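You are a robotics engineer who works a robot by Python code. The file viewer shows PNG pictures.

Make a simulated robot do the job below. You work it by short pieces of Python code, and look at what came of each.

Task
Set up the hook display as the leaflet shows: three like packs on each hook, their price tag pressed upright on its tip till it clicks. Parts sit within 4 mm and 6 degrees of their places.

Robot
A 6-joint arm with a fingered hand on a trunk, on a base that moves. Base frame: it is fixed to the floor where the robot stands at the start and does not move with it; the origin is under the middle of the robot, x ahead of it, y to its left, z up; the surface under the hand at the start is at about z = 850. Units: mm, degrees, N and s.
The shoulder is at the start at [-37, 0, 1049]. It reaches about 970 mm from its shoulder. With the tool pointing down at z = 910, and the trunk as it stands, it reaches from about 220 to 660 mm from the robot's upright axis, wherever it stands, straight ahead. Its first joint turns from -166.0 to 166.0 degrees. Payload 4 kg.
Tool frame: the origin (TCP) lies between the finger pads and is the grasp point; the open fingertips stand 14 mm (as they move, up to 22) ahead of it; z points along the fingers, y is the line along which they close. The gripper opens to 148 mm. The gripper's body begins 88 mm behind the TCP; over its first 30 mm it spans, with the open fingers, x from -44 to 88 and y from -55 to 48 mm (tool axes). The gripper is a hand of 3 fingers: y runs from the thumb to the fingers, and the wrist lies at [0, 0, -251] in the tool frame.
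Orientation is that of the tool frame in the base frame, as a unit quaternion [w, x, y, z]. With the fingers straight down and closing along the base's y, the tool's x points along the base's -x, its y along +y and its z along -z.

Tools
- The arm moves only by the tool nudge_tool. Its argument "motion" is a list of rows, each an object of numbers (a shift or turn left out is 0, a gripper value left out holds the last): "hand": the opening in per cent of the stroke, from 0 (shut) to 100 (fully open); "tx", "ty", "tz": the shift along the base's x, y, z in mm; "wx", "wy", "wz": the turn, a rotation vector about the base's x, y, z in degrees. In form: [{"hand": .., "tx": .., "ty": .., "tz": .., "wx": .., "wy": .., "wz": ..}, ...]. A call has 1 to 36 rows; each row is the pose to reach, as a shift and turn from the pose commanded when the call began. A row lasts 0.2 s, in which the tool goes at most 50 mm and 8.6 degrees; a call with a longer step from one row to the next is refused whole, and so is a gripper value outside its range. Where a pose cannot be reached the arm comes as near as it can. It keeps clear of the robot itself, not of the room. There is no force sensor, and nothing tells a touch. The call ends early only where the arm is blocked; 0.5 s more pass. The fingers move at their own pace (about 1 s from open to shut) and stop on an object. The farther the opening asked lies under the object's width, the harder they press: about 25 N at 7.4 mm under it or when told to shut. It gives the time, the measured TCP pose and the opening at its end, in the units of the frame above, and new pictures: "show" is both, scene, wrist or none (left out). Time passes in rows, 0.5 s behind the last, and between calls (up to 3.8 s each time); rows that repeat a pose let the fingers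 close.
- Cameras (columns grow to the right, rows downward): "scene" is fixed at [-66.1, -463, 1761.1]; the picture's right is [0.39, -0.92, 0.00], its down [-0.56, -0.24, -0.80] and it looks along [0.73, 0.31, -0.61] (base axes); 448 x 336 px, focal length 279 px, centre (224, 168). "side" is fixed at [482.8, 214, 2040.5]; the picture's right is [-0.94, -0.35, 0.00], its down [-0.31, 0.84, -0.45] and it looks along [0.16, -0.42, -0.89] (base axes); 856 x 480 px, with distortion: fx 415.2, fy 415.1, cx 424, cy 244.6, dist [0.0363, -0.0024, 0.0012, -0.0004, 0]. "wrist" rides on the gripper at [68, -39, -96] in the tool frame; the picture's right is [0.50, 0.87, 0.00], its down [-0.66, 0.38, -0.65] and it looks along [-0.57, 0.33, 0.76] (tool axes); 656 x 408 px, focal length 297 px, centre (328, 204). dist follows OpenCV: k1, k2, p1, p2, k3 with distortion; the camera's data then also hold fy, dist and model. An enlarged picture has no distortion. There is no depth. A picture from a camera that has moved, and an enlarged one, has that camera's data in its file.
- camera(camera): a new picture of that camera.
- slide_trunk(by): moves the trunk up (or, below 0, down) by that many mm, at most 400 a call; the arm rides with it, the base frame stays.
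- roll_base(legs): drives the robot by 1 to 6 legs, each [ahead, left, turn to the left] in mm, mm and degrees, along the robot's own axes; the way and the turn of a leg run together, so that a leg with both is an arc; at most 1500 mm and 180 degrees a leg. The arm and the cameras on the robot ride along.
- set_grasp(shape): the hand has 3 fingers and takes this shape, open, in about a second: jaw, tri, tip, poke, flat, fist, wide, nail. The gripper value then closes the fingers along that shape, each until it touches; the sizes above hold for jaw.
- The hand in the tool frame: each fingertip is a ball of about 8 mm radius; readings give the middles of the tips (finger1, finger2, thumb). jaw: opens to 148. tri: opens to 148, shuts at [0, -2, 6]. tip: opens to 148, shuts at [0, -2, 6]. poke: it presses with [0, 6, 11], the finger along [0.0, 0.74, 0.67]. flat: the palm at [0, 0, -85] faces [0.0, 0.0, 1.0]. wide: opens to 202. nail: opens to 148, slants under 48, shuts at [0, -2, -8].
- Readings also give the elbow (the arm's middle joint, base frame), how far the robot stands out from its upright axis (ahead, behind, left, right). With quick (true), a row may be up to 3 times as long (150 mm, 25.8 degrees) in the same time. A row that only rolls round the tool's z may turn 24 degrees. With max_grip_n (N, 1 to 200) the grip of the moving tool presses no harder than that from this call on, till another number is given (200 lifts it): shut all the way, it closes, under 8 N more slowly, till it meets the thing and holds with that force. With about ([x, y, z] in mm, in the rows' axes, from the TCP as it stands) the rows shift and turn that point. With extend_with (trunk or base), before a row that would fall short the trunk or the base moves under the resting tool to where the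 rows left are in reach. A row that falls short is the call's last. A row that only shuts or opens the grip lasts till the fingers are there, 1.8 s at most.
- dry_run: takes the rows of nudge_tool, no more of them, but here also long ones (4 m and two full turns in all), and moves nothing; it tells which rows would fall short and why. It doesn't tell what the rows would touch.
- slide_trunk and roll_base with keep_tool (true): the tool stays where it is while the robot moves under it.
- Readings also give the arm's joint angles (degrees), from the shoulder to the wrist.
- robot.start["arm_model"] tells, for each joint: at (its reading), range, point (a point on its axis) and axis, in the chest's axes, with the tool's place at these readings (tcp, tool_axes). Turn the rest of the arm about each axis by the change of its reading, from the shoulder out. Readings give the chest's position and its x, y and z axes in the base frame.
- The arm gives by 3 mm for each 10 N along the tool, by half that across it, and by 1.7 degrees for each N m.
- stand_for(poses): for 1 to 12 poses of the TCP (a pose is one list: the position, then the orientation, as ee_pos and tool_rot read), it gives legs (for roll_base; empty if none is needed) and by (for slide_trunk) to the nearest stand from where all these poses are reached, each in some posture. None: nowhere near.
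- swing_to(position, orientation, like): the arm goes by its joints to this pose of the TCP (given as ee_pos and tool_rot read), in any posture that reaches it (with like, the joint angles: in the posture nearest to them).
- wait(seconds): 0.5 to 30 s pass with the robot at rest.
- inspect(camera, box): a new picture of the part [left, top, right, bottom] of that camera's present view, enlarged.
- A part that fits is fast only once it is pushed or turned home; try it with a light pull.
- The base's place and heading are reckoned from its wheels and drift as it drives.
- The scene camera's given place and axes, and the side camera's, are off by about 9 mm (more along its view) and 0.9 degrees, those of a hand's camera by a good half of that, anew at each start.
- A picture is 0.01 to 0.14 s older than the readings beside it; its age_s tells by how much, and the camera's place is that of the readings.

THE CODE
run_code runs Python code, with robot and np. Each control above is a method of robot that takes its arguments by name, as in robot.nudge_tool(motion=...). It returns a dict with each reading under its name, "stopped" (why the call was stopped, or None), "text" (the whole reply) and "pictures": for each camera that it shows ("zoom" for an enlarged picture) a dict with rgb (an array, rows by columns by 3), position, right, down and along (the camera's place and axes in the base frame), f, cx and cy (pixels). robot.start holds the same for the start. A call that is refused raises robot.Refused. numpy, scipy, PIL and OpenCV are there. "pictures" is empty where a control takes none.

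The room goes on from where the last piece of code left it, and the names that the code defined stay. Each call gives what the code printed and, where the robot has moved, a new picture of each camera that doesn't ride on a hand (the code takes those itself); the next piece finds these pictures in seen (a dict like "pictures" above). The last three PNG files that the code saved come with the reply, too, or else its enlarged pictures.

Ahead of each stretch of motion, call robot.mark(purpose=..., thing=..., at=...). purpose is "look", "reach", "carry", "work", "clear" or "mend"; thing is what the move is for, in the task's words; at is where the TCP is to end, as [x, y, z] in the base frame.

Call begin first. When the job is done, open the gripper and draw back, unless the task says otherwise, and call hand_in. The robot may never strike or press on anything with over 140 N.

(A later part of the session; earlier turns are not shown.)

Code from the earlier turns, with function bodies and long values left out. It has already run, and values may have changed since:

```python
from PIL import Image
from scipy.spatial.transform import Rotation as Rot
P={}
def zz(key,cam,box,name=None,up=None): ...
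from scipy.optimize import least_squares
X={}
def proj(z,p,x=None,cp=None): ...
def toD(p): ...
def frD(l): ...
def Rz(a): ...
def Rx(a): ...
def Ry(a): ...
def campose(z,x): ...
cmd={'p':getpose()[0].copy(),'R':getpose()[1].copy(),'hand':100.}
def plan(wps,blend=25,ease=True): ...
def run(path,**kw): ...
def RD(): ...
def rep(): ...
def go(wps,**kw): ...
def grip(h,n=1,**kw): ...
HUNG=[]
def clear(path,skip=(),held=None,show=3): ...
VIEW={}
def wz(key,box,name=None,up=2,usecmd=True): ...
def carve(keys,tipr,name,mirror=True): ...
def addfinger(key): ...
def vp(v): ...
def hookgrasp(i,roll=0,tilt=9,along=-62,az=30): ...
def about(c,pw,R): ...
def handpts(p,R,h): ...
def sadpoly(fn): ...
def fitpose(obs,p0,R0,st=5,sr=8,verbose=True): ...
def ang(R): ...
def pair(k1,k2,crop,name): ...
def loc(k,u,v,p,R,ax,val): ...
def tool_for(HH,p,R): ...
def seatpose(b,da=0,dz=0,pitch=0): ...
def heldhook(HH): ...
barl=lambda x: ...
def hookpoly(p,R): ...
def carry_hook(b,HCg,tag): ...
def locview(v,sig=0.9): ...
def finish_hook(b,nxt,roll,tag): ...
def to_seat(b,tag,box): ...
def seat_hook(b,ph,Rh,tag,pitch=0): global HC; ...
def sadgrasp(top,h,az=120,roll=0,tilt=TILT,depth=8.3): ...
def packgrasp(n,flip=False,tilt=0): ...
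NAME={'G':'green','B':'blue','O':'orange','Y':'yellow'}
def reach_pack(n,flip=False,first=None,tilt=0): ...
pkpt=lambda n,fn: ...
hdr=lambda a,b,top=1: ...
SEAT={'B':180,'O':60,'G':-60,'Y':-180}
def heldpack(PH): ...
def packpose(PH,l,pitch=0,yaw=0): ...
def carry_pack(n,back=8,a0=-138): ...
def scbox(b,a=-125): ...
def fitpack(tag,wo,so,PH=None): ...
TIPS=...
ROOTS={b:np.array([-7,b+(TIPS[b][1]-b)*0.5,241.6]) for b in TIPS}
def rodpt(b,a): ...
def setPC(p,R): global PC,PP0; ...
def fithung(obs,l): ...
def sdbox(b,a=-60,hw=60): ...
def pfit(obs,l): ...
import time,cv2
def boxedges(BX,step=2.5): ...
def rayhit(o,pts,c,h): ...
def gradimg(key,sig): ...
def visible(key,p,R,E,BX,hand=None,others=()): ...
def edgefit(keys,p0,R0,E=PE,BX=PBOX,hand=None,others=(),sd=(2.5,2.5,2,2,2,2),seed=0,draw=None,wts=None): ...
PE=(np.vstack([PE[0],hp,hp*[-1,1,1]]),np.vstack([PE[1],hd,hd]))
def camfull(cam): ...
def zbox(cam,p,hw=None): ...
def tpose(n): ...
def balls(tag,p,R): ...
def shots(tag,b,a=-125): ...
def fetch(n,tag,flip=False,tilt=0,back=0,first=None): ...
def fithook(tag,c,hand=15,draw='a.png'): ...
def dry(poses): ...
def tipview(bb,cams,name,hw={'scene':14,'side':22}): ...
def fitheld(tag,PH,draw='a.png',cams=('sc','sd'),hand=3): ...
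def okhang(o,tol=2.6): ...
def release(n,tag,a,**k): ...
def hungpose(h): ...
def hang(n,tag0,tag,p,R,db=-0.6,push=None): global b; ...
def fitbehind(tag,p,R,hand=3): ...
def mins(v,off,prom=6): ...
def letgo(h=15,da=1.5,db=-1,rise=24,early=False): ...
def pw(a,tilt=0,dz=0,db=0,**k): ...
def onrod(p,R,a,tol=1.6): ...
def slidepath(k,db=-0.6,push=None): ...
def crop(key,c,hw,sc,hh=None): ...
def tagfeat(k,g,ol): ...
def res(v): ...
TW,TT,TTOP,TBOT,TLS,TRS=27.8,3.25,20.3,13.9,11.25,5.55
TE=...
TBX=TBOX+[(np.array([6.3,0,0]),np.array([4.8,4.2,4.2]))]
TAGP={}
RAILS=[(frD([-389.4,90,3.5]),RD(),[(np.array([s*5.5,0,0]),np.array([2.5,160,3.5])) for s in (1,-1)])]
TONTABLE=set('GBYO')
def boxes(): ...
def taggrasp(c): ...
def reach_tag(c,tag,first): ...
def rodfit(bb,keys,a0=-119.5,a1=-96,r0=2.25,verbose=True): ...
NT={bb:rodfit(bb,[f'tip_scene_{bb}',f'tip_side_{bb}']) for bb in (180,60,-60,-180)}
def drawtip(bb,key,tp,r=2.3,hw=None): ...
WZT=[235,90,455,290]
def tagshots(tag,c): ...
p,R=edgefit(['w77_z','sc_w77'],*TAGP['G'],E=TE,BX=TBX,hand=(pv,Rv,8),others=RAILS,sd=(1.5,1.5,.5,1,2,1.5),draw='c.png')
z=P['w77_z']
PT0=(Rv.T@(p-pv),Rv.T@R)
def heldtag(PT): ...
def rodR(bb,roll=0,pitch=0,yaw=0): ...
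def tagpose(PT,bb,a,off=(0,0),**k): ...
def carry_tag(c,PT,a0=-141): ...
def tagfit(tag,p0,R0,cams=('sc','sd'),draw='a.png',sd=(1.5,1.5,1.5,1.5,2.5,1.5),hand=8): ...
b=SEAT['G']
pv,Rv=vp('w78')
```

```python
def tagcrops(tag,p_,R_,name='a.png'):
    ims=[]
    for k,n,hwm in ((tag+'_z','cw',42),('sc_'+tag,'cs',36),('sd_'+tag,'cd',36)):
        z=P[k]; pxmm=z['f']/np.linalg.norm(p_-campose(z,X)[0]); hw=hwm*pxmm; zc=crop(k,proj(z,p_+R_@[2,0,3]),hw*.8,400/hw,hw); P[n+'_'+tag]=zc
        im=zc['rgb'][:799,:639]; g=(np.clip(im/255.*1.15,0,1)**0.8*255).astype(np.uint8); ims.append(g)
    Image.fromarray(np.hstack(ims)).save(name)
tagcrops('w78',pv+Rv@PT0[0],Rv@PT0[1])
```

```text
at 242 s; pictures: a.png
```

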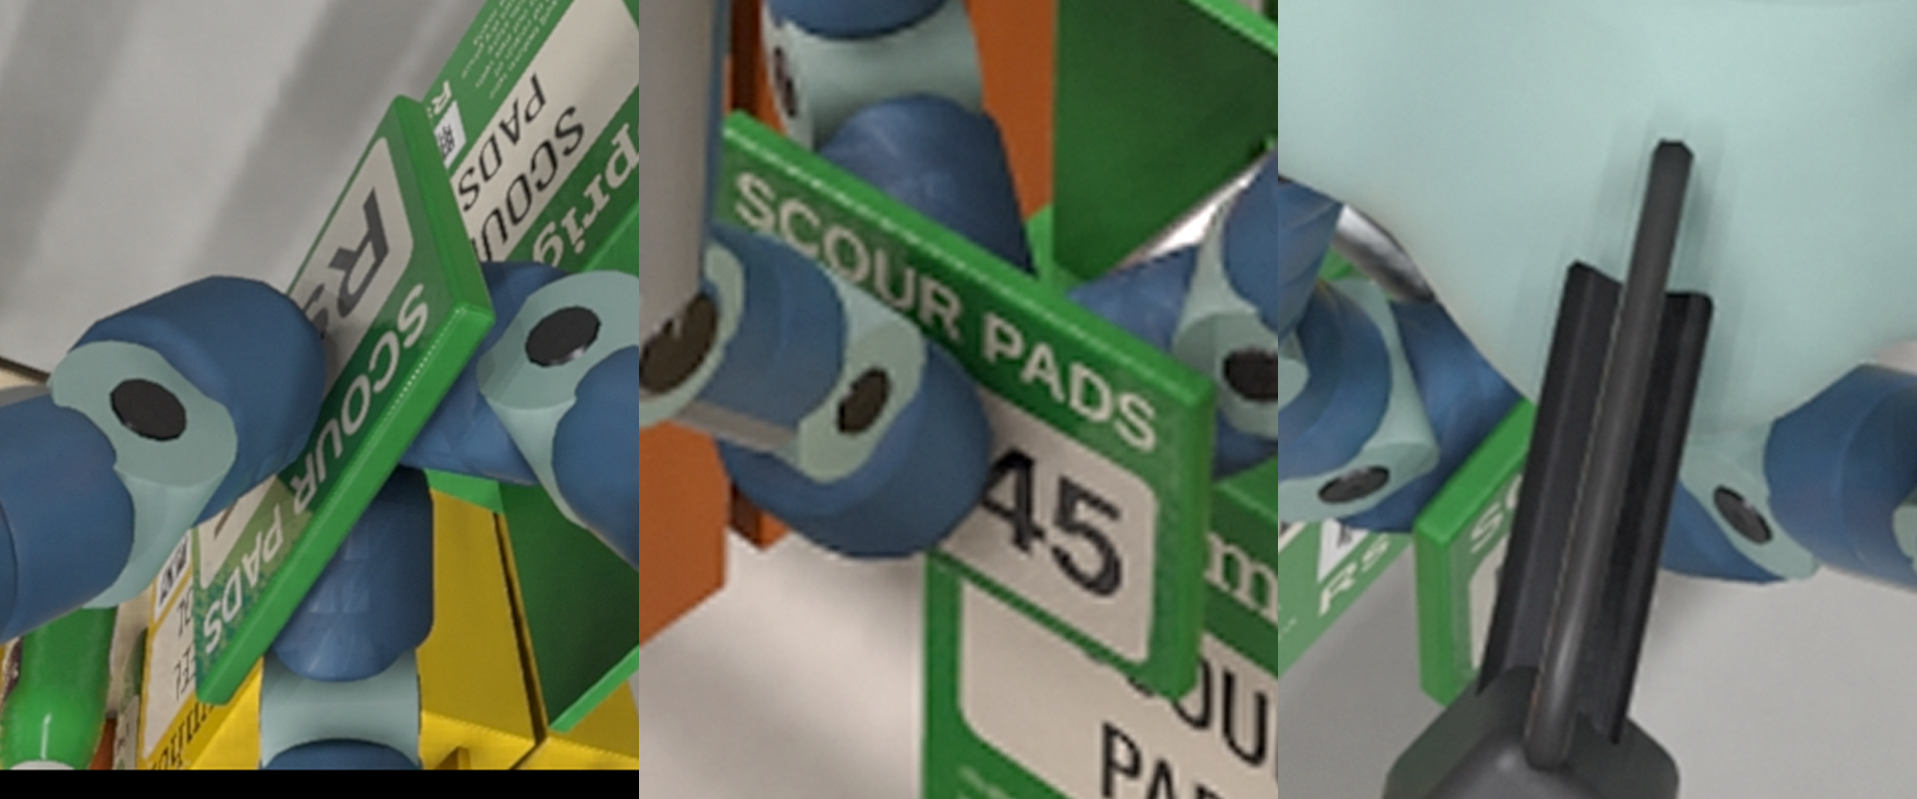

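```python
TGm=np.array([TW,TT,TTOP,TBOT,TLS,TRS])
def tagpick(tag,w,s,d,p0,R0,sw=1.2):
    def res(v):
        p=p0+RD()@v[:3]; R=R0@Rot.from_rotvec(np.radians(v[3:6])).as_matrix(); r=list(v[6:9]/sw)+list(v[9:12]/0.3)
        for n,o,dp,sg in (('cw',w,RD()@v[6:9],2.5),('cs',s,0,3),('cd',d,0,3)):
            for k,uv in o.items():
                R_=Rot.from_rotvec(np.radians(v[9:12])).as_matrix()@R if n=='cw' else R
                r+=list((proj(P[n+'_'+tag],p+dp+R_@tagfeat(k,TGm,None))-uv)/sg)
        return np.array(r)
    o=least_squares(res,np.zeros(12),loss='soft_l1'); v=o.x; p=p0+RD()@v[:3]; R=R0@Rot.from_rotvec(np.radians(v[3:6])).as_matrix()
    print('res',np.round(o.fun[6:],1),'sd',np.round(np.sqrt(np.diag(np.linalg.inv(o.jac.T@o.jac)))[:6],2),'wrist off',v[6:9])
    pv,Rv=vp(tag); pv=pv-RD()@v[6:9]; PT=(Rv.T@(p-pv),Rv.T@R)
    m=toD(p+R@[TLS,0,0]); print('mouth',m,'off rod',(m-rodpt(b,m[0]))[1:],'plate a',round(toD(p)[0],1),'turn',np.degrees(Rot.from_matrix(rodR(b).T@R).as_rotvec()),'\nin hand',PT[0],'hand-cmd',RD().T@(pv-VIEW[tag]['cmdp']),'balls',balls(tag,p+RD()@v[6:9],R))
    return p,R,PT
pt,Rt,PT=tagpick('w78',dict(tlf=(467,300),tlb=(496,316),trf=(196,692),trb=(220,707),blf=(397,92),blb=(420,103)),dict(tlb=(99,109),trf=(556,398),trb=(578,379),brf=(535,702),brb=(557,684)),dict(tlb=(135,521),tlf=(163,545),blb=(143,690),blf=(169,712)),pv+Rv@PT0[0],Rv@PT0[1])
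```

```text
res [-1.6  0.7  0.6 -0.9 -0.6  2.6  1.3 -1.4 -1.  -0.1  1.1  0.2 -0.1 -0.2
 -0.   1.2  0.5  1.8 -0.7 -0.9 -0.3 -0.8 -1.   1.1 -0.7  0.1  0.3 -0.6
  1.  -1.1] sd [0.2 0.2 0.2 0.3 0.4 0.3] wrist off [ 0.5  0.9 -0.3]
mouth [-129.7  -61.3  239.6] off rod [-1.6  1.5] plate a -141.0 turn [-0.8  4.9  2. ] 
in hand [-0.2 -2.8  5.8] hand-cmd [-0.1 -1.7  0.9] balls [array([ 9. , 11.1,  5.3]), array([ 8.8, -9.9,  5.4]), array([-7.9,  1.2,  3.2])]
at 242 s; pictures: none, as the robot has not moved
```

```python
def tagover(tag,p_,R_,woff=(0,0,0),name='a.png',R_w=None):
    ims=[]; pv,Rv=vp(tag)
    for n in ('cw','cs','cd'):
        zc=P[n+'_'+tag]; im=np.ascontiguousarray((np.clip(zc['rgb'][:799,:639]/255.*1.15,0,1)**0.8*255).astype(np.uint8)); q=p_+(RD()@woff if n=='cw' else 0)
        ok=visible(n+'_'+tag,q,R_,TE,TBX,None)
        for u in proj(zc,q+TE[0][ok]@R_.T)-.5: cv2.circle(im,(int(u[0]*16),int(u[1]*16)),18,(255,0,255),-1,cv2.LINE_AA,4)
        for a in (-123.5,-120,-115,-110,-105,-95): u=proj(zc,frD(rodpt(b,a))+(q-p_))-.5; cv2.circle(im,(int(u[0]*16),int(u[1]*16)),30,(255,0,0),-1,cv2.LINE_AA,4)
        ims.append(im)
    Image.fromarray(np.hstack(ims)).save(name)
tagover('w78',pt,Rt,[.5,.9,-.3])
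```

```text
at 242 s; pictures: a.png
```

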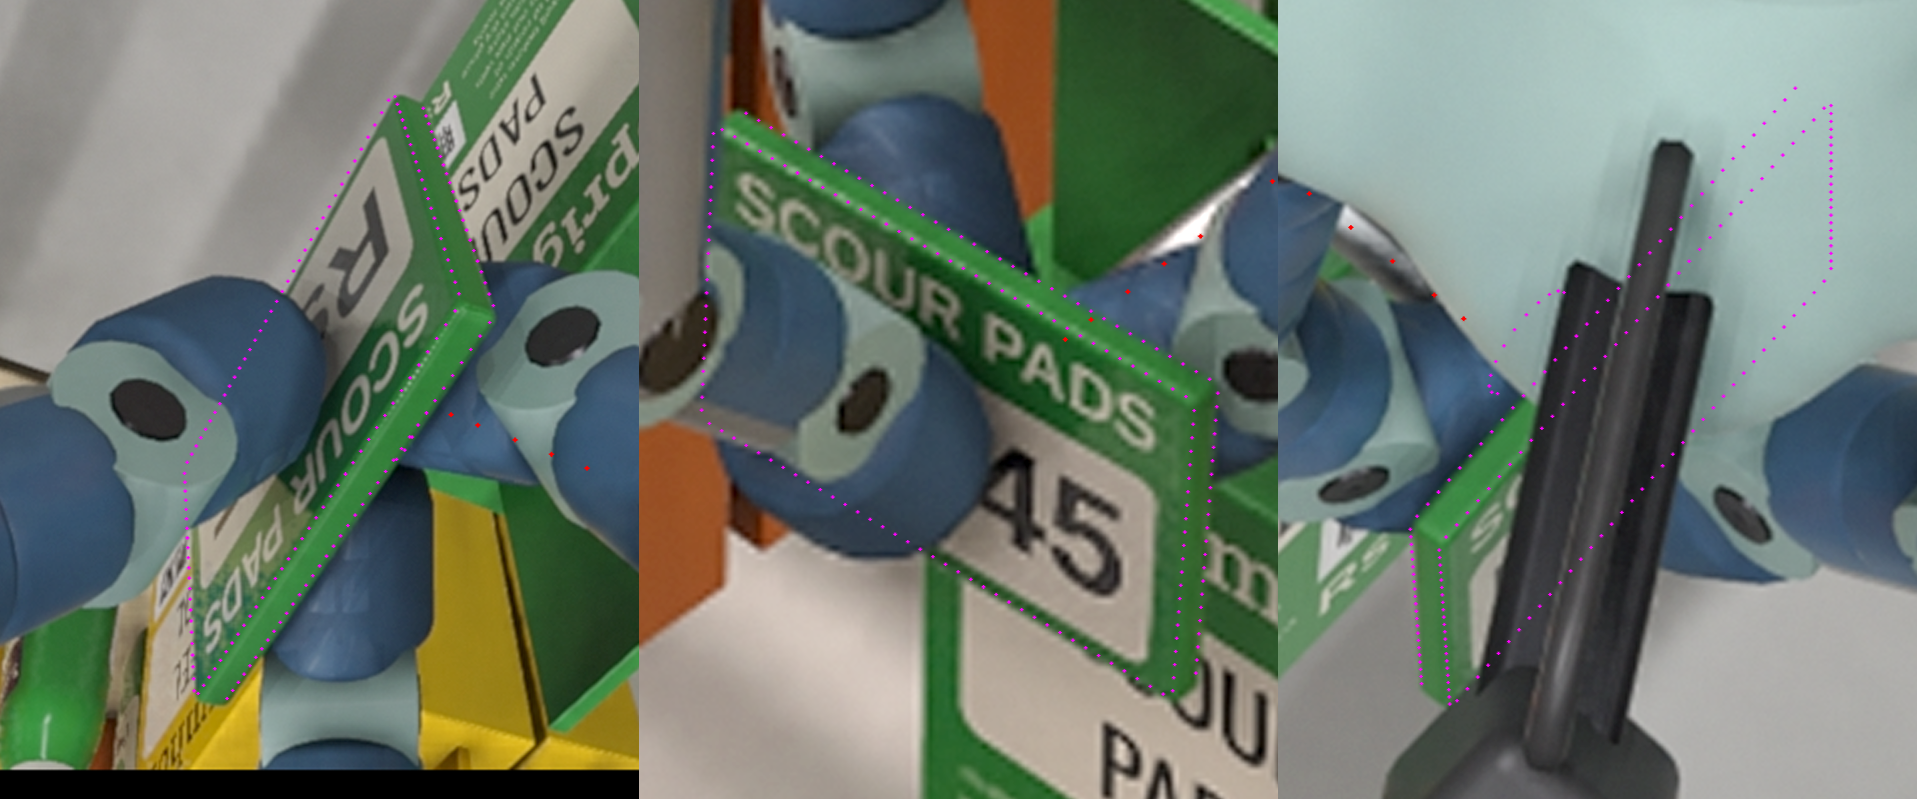

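```python
def tagcmd(p,R,tag,k=1.0):
    # tag pose relative to the commanded tool pose; k = share of the present tracking error taken to last
    e=(vp(tag)[0]-cmd['p']) if k<1 else 0
    return (cmd['R'].T@(p-(1-k)*ERR-cmd['p']),cmd['R'].T@R)
ERR=RD()@np.array([0.3,-2.0,0.9])
TC=tagcmd(pt,Rt,'w78',0.5)
go([tagpose(TC,b,-137.2,v=4)],ease=False)
tagshots('w79',frD(rodpt(b,-128))); pv,Rv=vp('w79'); tagcrops('w79',pv+Rv@PT[0],Rv@PT[1])
def tagauto(tag,PT,woff=(0,0,0),sd=(.8,.8,.8,.5,1,.6)):
    pv,Rv=vp(tag); p0,R0=pv+Rv@PT[0],Rv@PT[1]; kw=dict(E=TE,BX=TBX,hand=(pv,Rv,8))
    p,R=edgefit([tag+'_z'],p0,R0,sd=(.3,.3,.3,.5,1,.5),**kw); print('in hand',Rv.T@(p-pv),np.degrees(Rot.from_matrix(R0.T@R).as_rotvec()))
    p2,R2=edgefit(['sc_'+tag,'sd_'+tag],p,R,sd=(1,1,1,.3,.4,.3),**kw)
    m=toD(p2+R2@[TLS,0,0]); print('mouth',m,'off rod',(m-rodpt(b,m[0]))[1:],'plate a',round(toD(p2)[0],1),'turn',np.degrees(Rot.from_matrix(rodR(b).T@R2).as_rotvec()))
    tagover(tag,p2,R2,RD().T@(p-p2),'b.png'); return p2,R2
_=tagauto('w79',PT)
```

```text
t 242.3 D [-134.2  -61.5  244.7] err [ 0.8 -2.5  1. ] rot [-0.1 -0.3 -0. ] gap 8.4 [[9.6, 5.3, 5.2], [-7.9, 6.1, 4.8], [0.7, -8.3, 4.9]] q [6.1, 7.8, 0.0, 85.9, 3.0, 66.8, -4.0]
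edgefit score [0.6] n [116] shift [ 0.2 -0.1  0.2 -0.2 -0.3  0.5] -> [-136.1  -59.6  238.3] [-0.3 -2.1  0.2]
in hand [-0.3 -2.6  5.6] [-0.2 -0.3  0.5]
edgefit score [0.6] n [107, 66] shift [-0.8 -1.1 -0.3  0.1 -0.3  0. ] -> [-136.9  -60.7  238. ] [-0.2 -2.4  0.3]
mouth [-125.6  -60.6  238.5] off rod [-1.   0.2] plate a -136.9 turn [-0.2 -0.8  0.4]
at 242 s; pictures: scene, side, a.png, b.png
```

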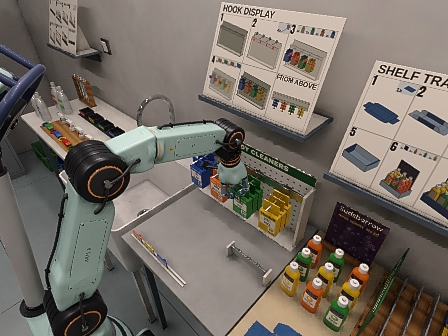

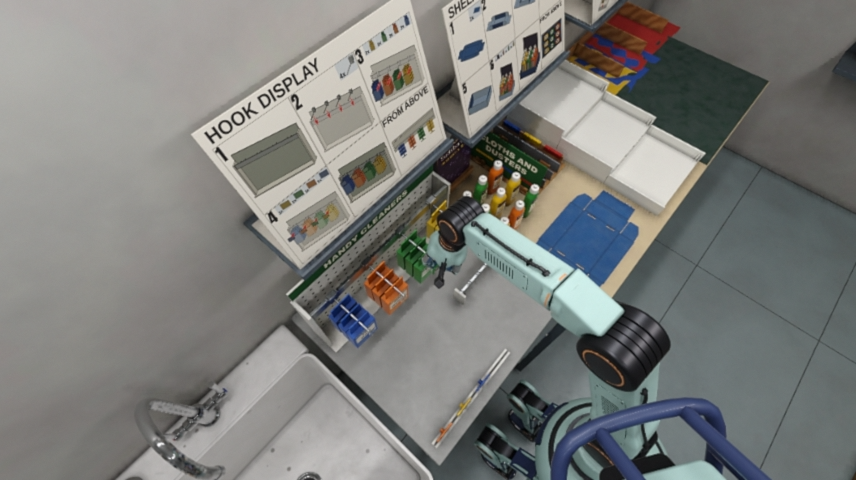

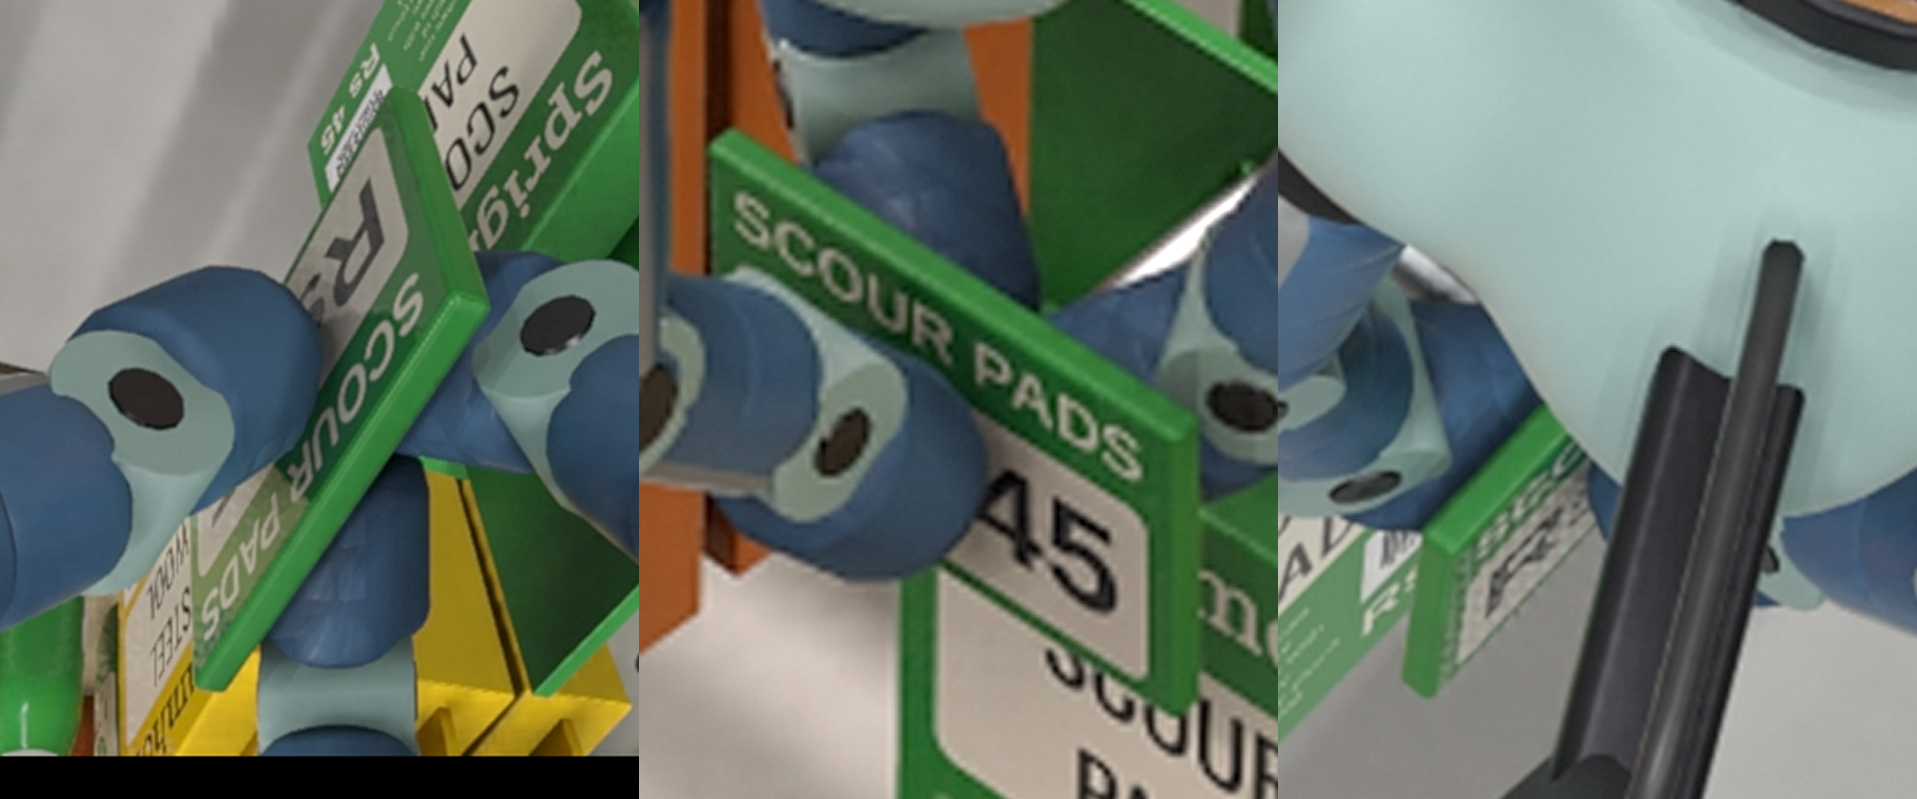

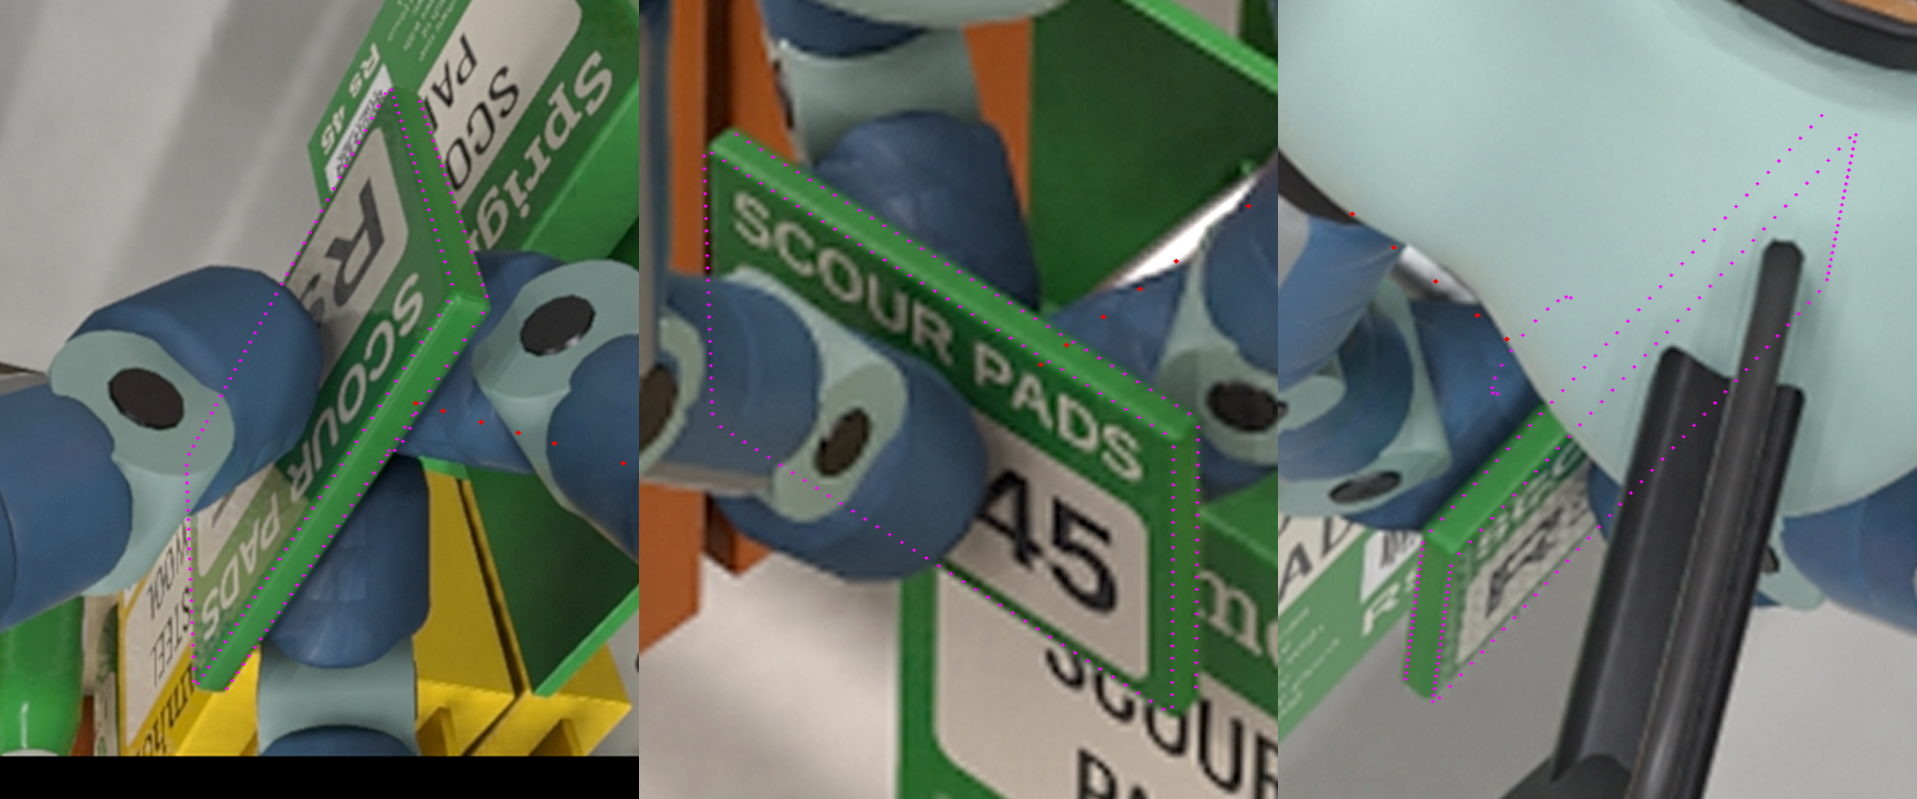

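```python
pt,Rt=_
TC=(cmd['R'].T@(pt-cmd['p']),cmd['R'].T@Rt@Ry(0.4)@Rz(-0.2))
robot.mark(purpose='work',thing='green price tag',at=list(map(float,tagpose(TC,b,-126.3)['p'])))
go([tagpose(TC,b,-135.6,v=3),tagpose(TC,b,-131,v=2.5)],ease=False,blend=0)
tagshots('w80',frD(rodpt(b,-128))); pv,Rv=vp('w80'); tagcrops('w80',pv+Rv@PT[0],Rv@PT[1],'c.png'); import os; os.remove('c.png')
pt,Rt=tagauto('w80',PT)
```

```text
t 243.3 D [-129.   -58.4  245. ] err [ 0.  -0.4  1.2] rot [-0.  -0.2  0.2] gap 8.3 [[9.6, 5.3, 5.2], [-7.9, 6.1, 4.8], [0.7, -8.3, 4.9]] q [5.9, 8.9, 0.0, 84.4, 3.3, 67.7, -3.8]
edgefit score [0.6] n [116] shift [-0.2  0.1  0.1  0.3  0.6  0. ] -> [-131.3  -58.2  238.3] [ 0.5 -0.9 -0.4]
in hand [-0.1 -3.   5.6] [0.3 0.6 0. ]
edgefit score [0.6] n [108, 59] shift [-0.3 -0.6 -0.7  0.1 -0.5 -0.1] -> [-131.6  -58.8  237.6] [ 0.6 -1.4 -0.5]
mouth [-120.3  -58.9  237.9] off rod [ 0.8 -0.5] plate a -131.6 turn [ 0.6  0.2 -0.4]
at 243 s; pictures: scene, side, b.png
```

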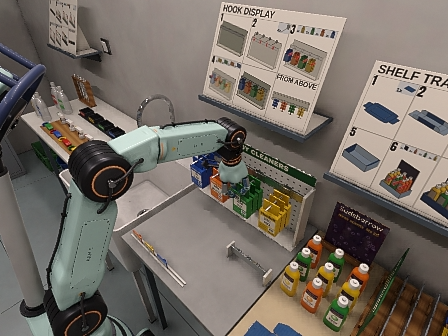

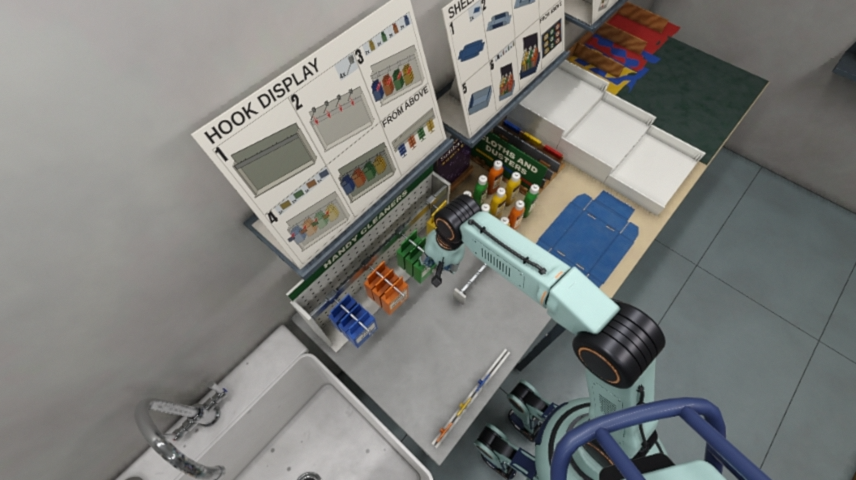

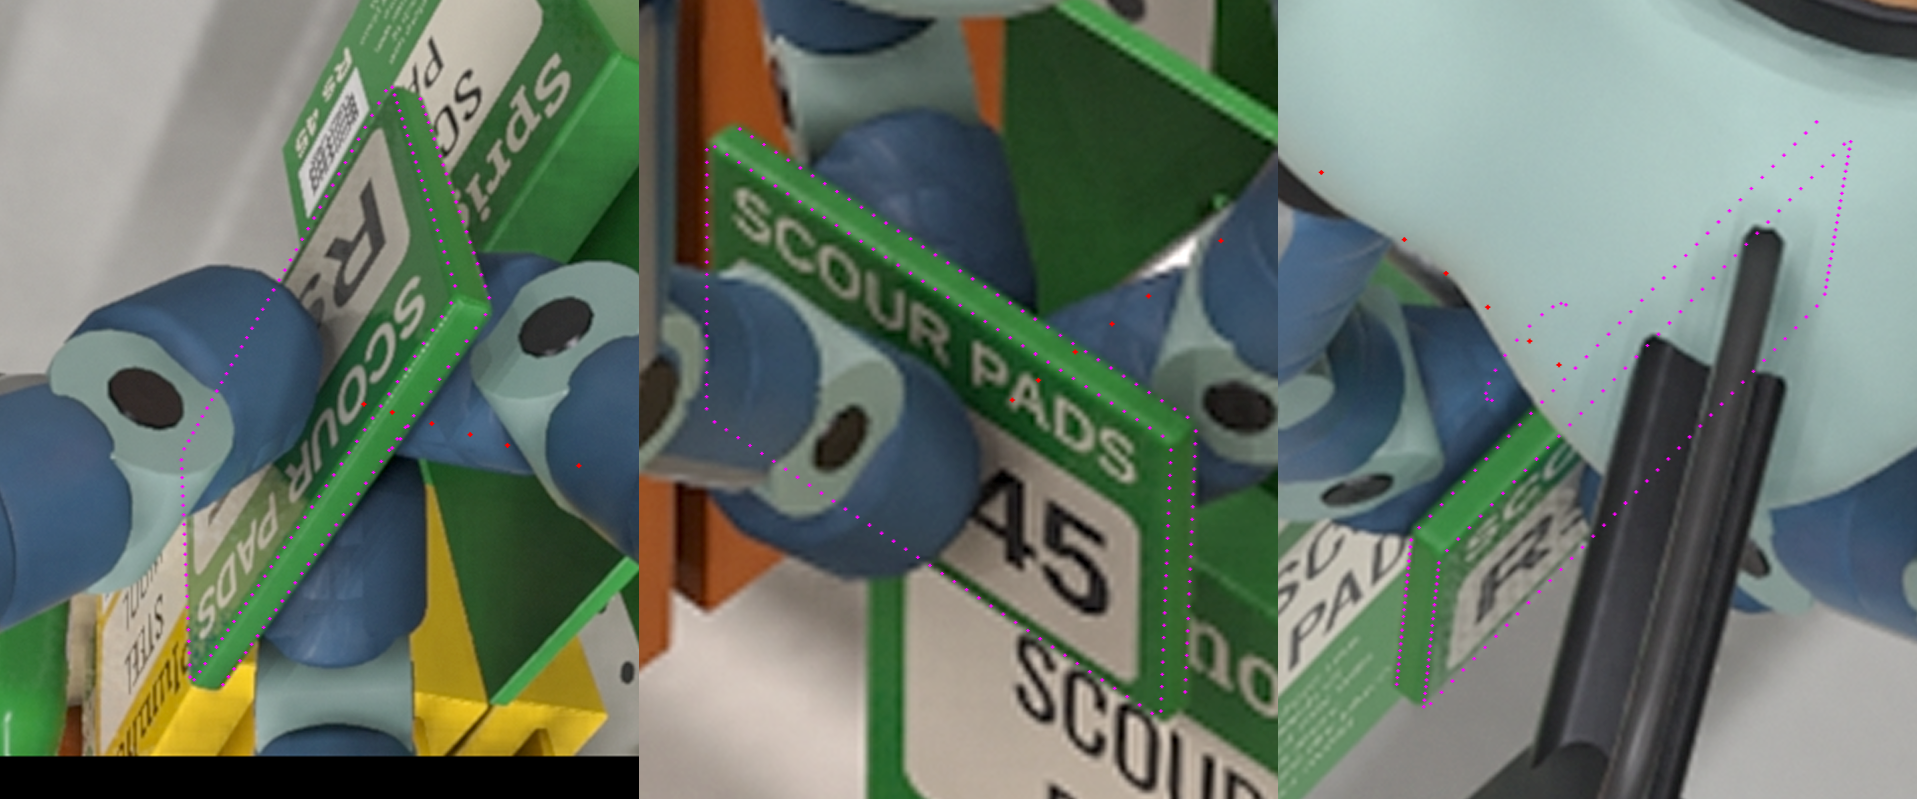

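```python
OFF=(-0.5,0.4)
go([tagpose(TC,b,-123.2,OFF,v=2)],ease=False,blend=0)
def taglook(tag):
    tagshots(tag,frD(rodpt(b,-128))); pv,Rv=vp(tag); tagcrops(tag,pv+Rv@PT[0],Rv@PT[1],'c.png'); os.remove('c.png'); return tagauto(tag,PT)
pt,Rt=taglook('w81')
def shiftof(k0,k1,mask=None):
    a,b_=[cv2.cvtColor(P[k]['rgb'],cv2.COLOR_RGB2GRAY).astype(np.float32) for k in (k0,k1)]; return a,b_
zz('now_sc','scene',[180,120,330,260])
def patchshift(k0,k1,pts,hw=14):
    out=[]
    for q in pts:
        u,v=(proj(P[k0],frD(q))/P[k0]['up']).astype(int); a=cv2.cvtColor(P[k0]['rgb'],cv2.COLOR_RGB2GRAY).astype(np.float32); c=cv2.cvtColor(P[k1]['rgb'],cv2.COLOR_RGB2GRAY).astype(np.float32)
        m=cv2.matchTemplate(c[v-hw-6:v+hw+6,u-hw-6:u+hw+6],a[v-hw:v+hw,u-hw:u+hw],cv2.TM_CCOEFF_NORMED); m=cv2.resize(m,None,fx=8,fy=8,interpolation=cv2.INTER_CUBIC); j,i=np.unravel_index(m.argmax(),m.shape)
        out.append((round((i+.5)/8-6.5,1),round((j+.5)/8-6.5,1),round(float(m.max()),2)))
    print('display shift px',out)
patchshift('ref_sc','now_sc',[[50,-245,310],[-8,-250,262],[-20,-255,5],[50,245,310]])
```

```text
t 244.3 D [-122.   -59.   244.3] err [-0.7 -0.5 -0.2] rot [-0.1 -0.1  0.2] gap 8.3 [[8.6, 4.2, 5.3], [-8.7, 5.5, 4.7], [0.0, -10.1, 5.2]] q [5.8, 10.0, 0.0, 82.6, 3.2, 68.5, -3.7]
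edgefit score [0.6] n [116] shift [-0.6 -0.2  0.  -0.3  0.7  0. ] -> [-124.4  -59.   238.7] [-0.  -0.6 -0.3]
in hand [-0.5 -3.4  5.7] [-0.3  0.7  0. ]
edgefit score [0.7] n [112, 49] shift [-1.9 -0.3  0.3  0.1 -0.9 -0. ] -> [-126.4  -59.3  239. ] [ 0.  -1.5 -0.4]
mouth [-115.1  -59.3  239.3] off rod [0.4 0.7] plate a -126.4 turn [ 0.   0.1 -0.2]
Traceback (most recent call last):
  File "code126", line 16, in <module>
    patchshift('ref_sc','now_sc',[[50,-245,310],[-8,-250,262],[-20,-255,5],[50,245,310]])
    ~~~~~~~~~~^^^^^^^^^^^^^^^^^^^^^^^^^^^^^^^^^^^^^^^^^^^^^^^^^^^^^^^^^^^^^^^^^^^^^^^^^^^
  File "code126", line 13, in patchshift
    m=cv2.matchTemplate(c[v-hw-6:v+hw+6,u-hw-6:u+hw+6],a[v-hw:v+hw,u-hw:u+hw],cv2.TM_CCOEFF_NORMED); m=cv2.resize(m,None,fx=8,fy=8,interpolation=cv2.INTER_CUBIC); j,i=np.unravel_index(m.argmax(),m.shape)
cv2.error: OpenCV(4.12.0) /io/opencv/modules/imgproc/src/templmatch.cpp:1179: error: (-215:Assertion failed) _img.size().height <= _templ.size().height && _img.size().width <= _templ.size().width in function 'matchTemplate'
at 244 s; pictures: scene, side, b.png
```

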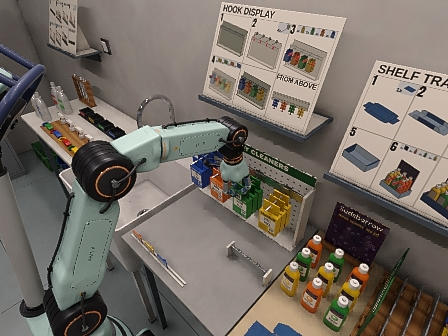

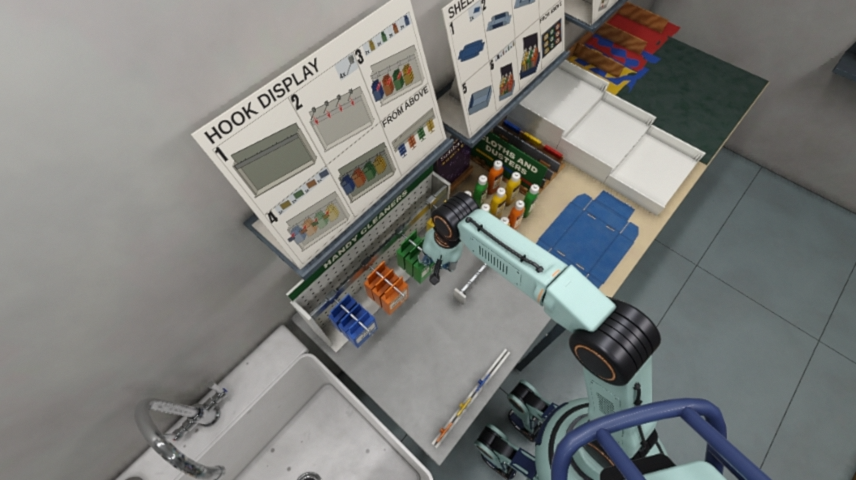

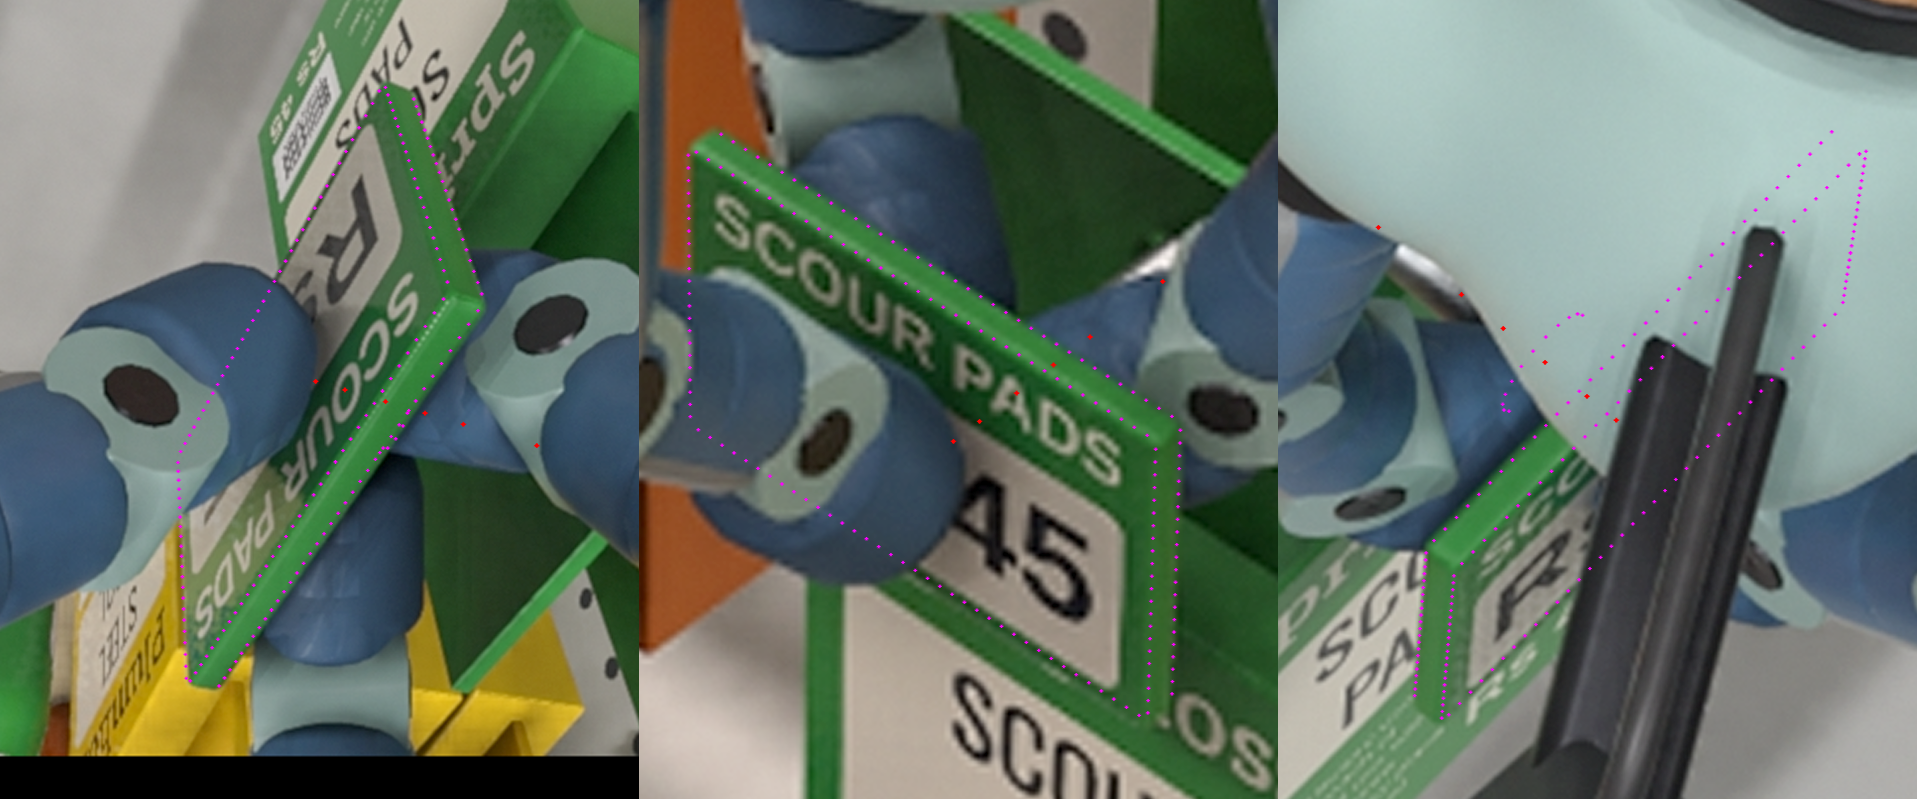

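```python
def patchshift(k0,k1,pts,hw=10):
    out=[]; a=cv2.cvtColor(P[k0]['rgb'],cv2.COLOR_RGB2GRAY).astype(np.float32); c=cv2.cvtColor(P[k1]['rgb'],cv2.COLOR_RGB2GRAY).astype(np.float32)
    for q in pts:
        u,v=(proj(P[k0],frD(q))/P[k0]['up']).astype(int)
        if min(u,v,a.shape[1]-u,a.shape[0]-v)<hw+6: continue
        m=cv2.matchTemplate(c[v-hw-5:v+hw+5,u-hw-5:u+hw+5],a[v-hw:v+hw,u-hw:u+hw],cv2.TM_CCOEFF_NORMED); m=cv2.resize(m,None,fx=8,fy=8,interpolation=cv2.INTER_CUBIC); j,i=np.unravel_index(m.argmax(),m.shape)
        out.append((round(float(i+.5)/8-5.5,1),round(float(j+.5)/8-5.5,1),round(float(m.max()),2)))
    print('display shift px',out)
DP=[[50,-245,310],[-8,-250,262],[-20,-255,5],[50,245,310],[0,-180,260]]
patchshift('ref_sc','now_sc',DP)
go([tagpose(TC,b,-128.9,OFF,v=2.5)],ease=False,blend=0)
pt,Rt=taglook('w82')
```

```text
display shift px [(-0.1, -0.1, 1.0), (0.1, 0.1, 0.99), (0.1, -0.1, 1.0), (5.3, 1.4, 0.51), (-0.1, -0.1, 0.99)]
t 245.3 D [-128.7  -58.3  245.5] err [-1.7  0.2  1.2] rot [-0.1 -0.3  0.2] gap 8.3 [[7.5, 4.8, 5.1], [-8.1, 5.6, 4.3], [-0.3, -8.5, 3.4]] q [5.9, 9.1, 0.0, 84.0, 3.3, 67.7, -3.8]
edgefit score [0.7] n [116] shift [ 0.2 -0.   0.3  0.6  0.6 -0.4] -> [-129.4  -58.6  239. ] [ 0.8 -0.9 -0.7]
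in hand [-0.3 -2.6  5.5] [ 0.6  0.6 -0.4]
edgefit score [0.7] n [107, 58] shift [-0.9 -0.5 -1.3  0.1  0.1 -0.2] -> [-130.3  -59.1  237.6] [ 0.9 -0.8 -0.9]
mouth [-119.1  -59.2  237.8] off rod [ 0.5 -0.7] plate a -130.3 turn [ 0.9  0.8 -0.8]
at 245 s; pictures: scene, side, b.png
```

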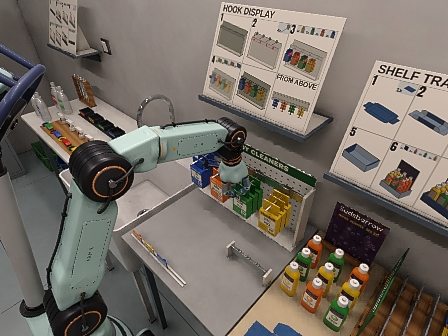

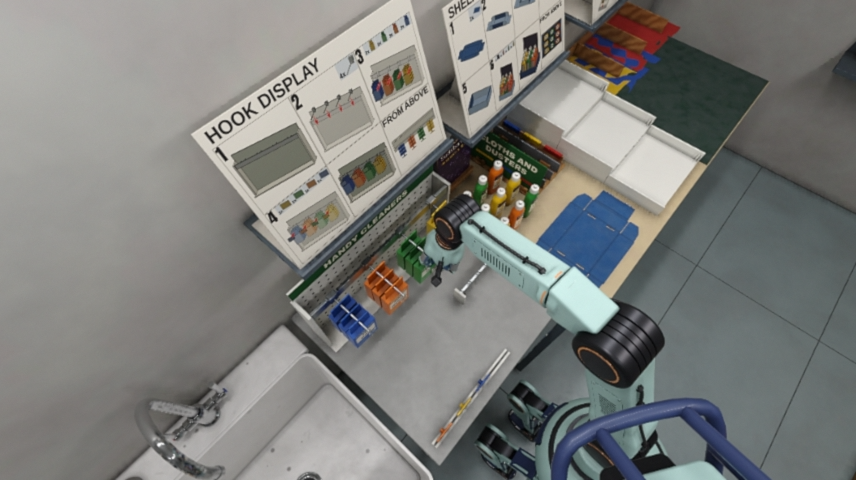

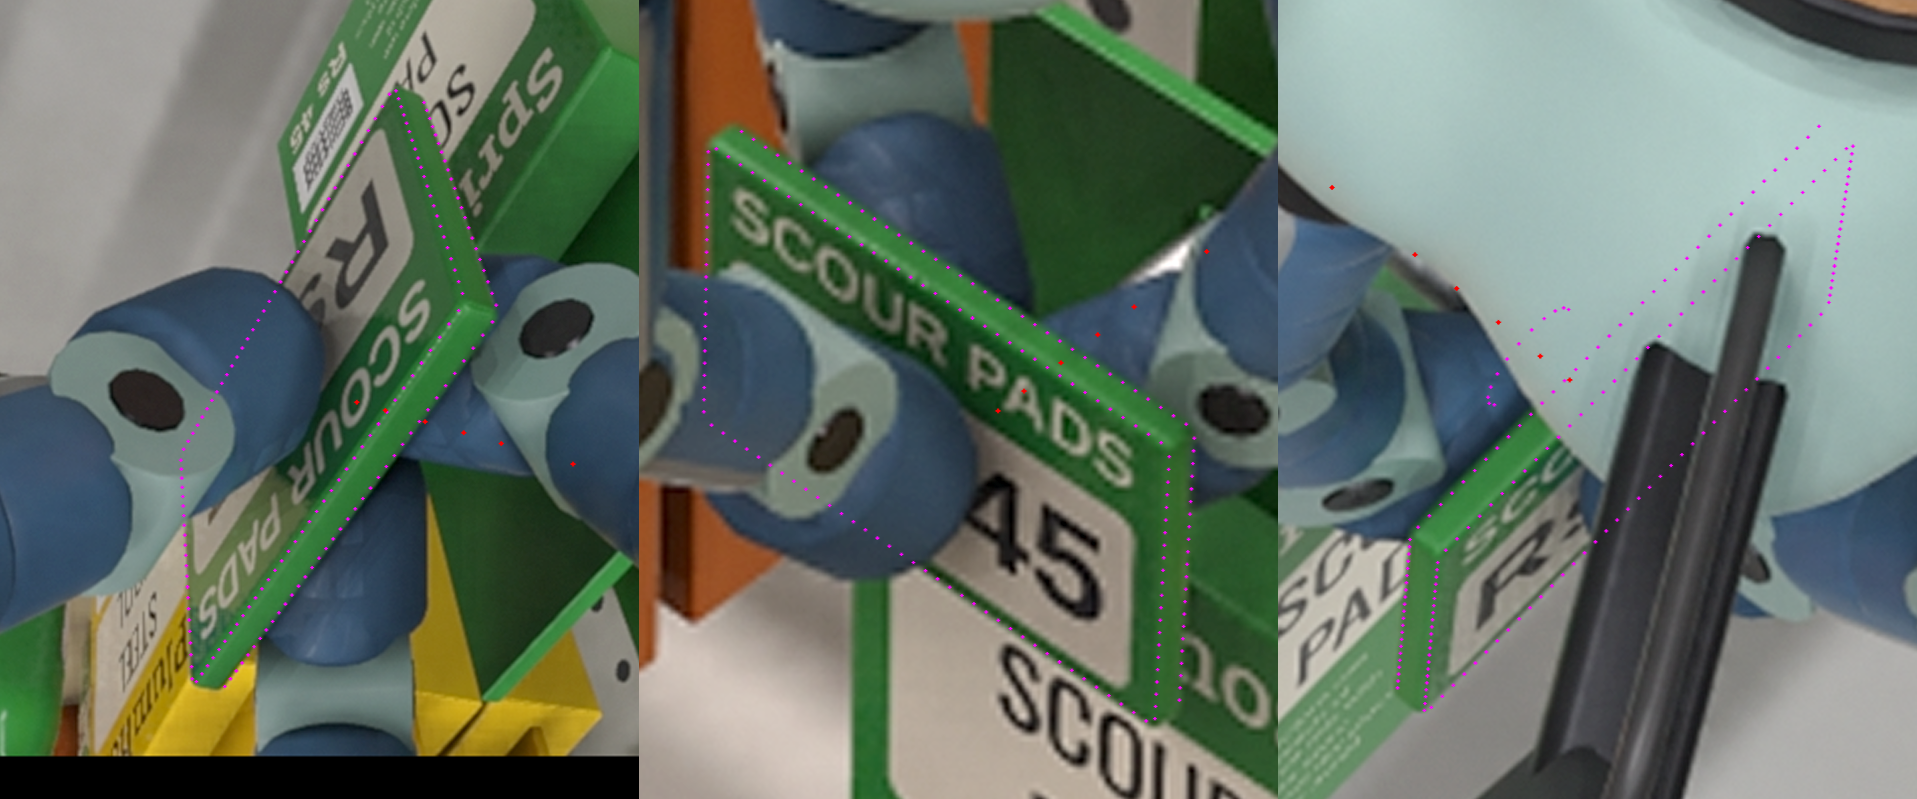

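```python
def packsnow(tag,c,hand=8):
    zz('sc2_'+tag,'scene',zbox('scene',frD([-70,SEAT[c],195]))); zz('sd2_'+tag,'side',zbox('side',frD([-70,SEAT[c],195]))); pv,Rv=vp(tag)
    for h in [h for h in HUNG if h[0][0]==c]:
        p0,R0,_=hungpose(h); print(h[0],end=' ')
        edgefit(['sc2_'+tag,'sd2_'+tag],p0,R0,E=PE,hand=(pv,Rv,hand),others=[hungpose(o) for o in HUNG if o is not h],sd=(1.5,1,1,.7,.7,1.5))
packsnow('w82','G')
def sbs(keys,c,hw,name):
    ims=[]
    for k in keys:
        z=P[k]; pxmm=z['f']/np.linalg.norm(frD(c)-campose(z,X)[0]); h=hw*pxmm; ims.append(crop(k,proj(z,frD(c)),h,240/h)['rgb'][:479,:479])
    Image.fromarray(np.hstack(ims)).save(name)
sbs(['ref_scG','sc2_w82','ref_sdG','sd2_w82'],[-45,-60,235],70,'a.png')
```

```text
G1 edgefit score [0.8] n [178, 246] shift [ 0.4  0.2 -0.1 -0.1 -0.2  0.1] -> [-29.6 -59.8 239.2] [-0.1 -1.4  0.1]
G2 edgefit score [0.8] n [153, 190] shift [-0.6 -0.7 -0.5  0.8 -0.2  0.6] -> [-60.6 -60.6 237.9] [ 0.7 -1.4  0.6]
G3 edgefit score [0.7] n [227, 126] shift [-0.4 -0.1 -0.5  0.3  0.1  0.1] -> [-90.3 -59.9 237. ] [ 0.3 -1.1  0.1]
at 245 s; pictures: a.png
```

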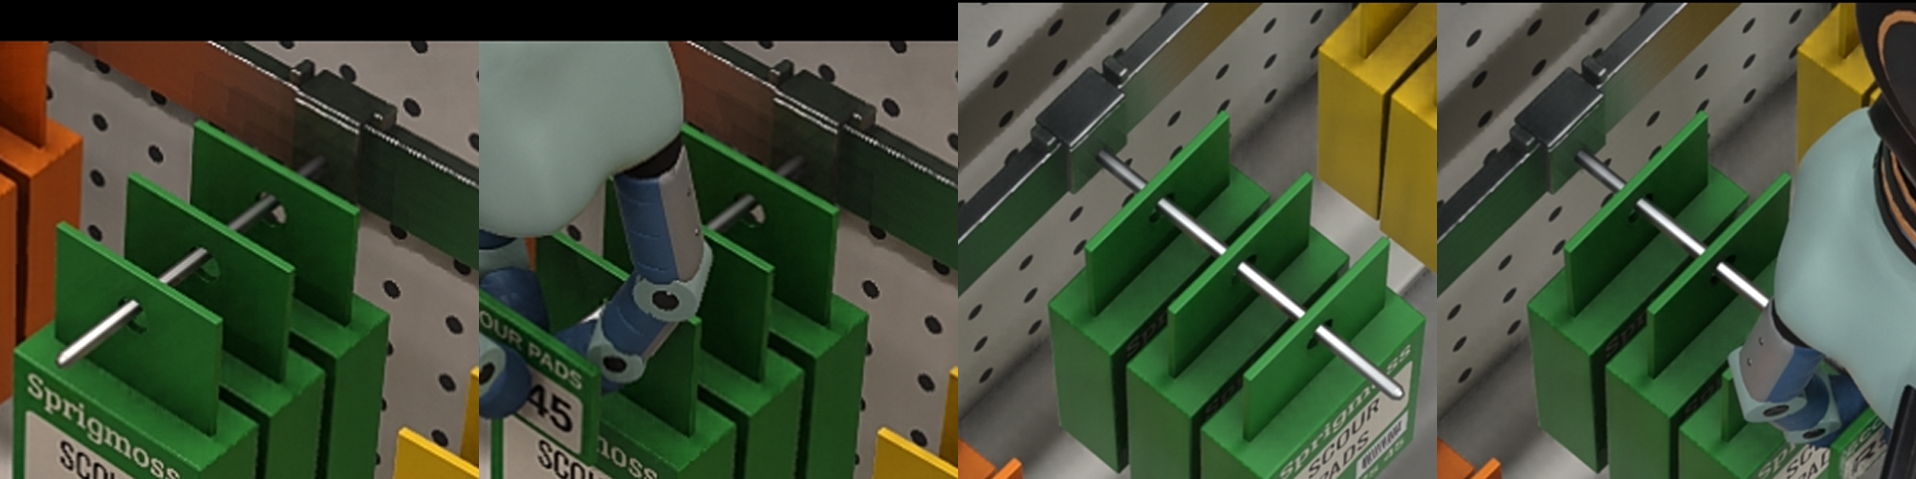

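```python
go([tagpose(TC,b,-120.2,OFF,v=2.5)],ease=False,blend=0)
pt,Rt=taglook('w83'); zz('now_sc','scene',[180,120,330,260]); patchshift('ref_sc','now_sc',DP)
```

```text
t 246.5 D [-122.5  -58.2  244.7] err [-4.2  0.3  0.2] rot [0.1 0.2 0.3] gap 8.2 [[8.5, 2.0, 4.8], [-9.2, 3.8, 5.1], [-1.0, -11.1, 5.0]] q [5.8, 10.5, 0.0, 81.9, 3.2, 68.9, -3.7]
edgefit score [0.6] n [116] shift [ 1.   0.3  0.4  0.5  1.  -0.1] -> [-121.   -58.3  239. ] [ 0.8 -0.2 -0.5]
in hand [ 0.1 -1.8  5.5] [ 0.5  1.  -0.1]
edgefit score [0.6] n [95, 50] shift [-2.3 -1.1 -1.7  0.2  0.9 -0.1] -> [-123.3  -59.4  237.3] [ 1.   0.6 -0.5]
mouth [-112.1  -59.5  237.1] off rod [ 0.2 -1.5] plate a -123.3 turn [ 1.   2.2 -0.4]
display shift px [(-0.1, -0.1, 1.0), (0.1, 0.1, 0.99), (0.1, -0.1, 1.0), (-4.1, 2.4, 0.51), (0.1, -0.1, 0.95)]
at 247 s; pictures: scene, side, b.png
```

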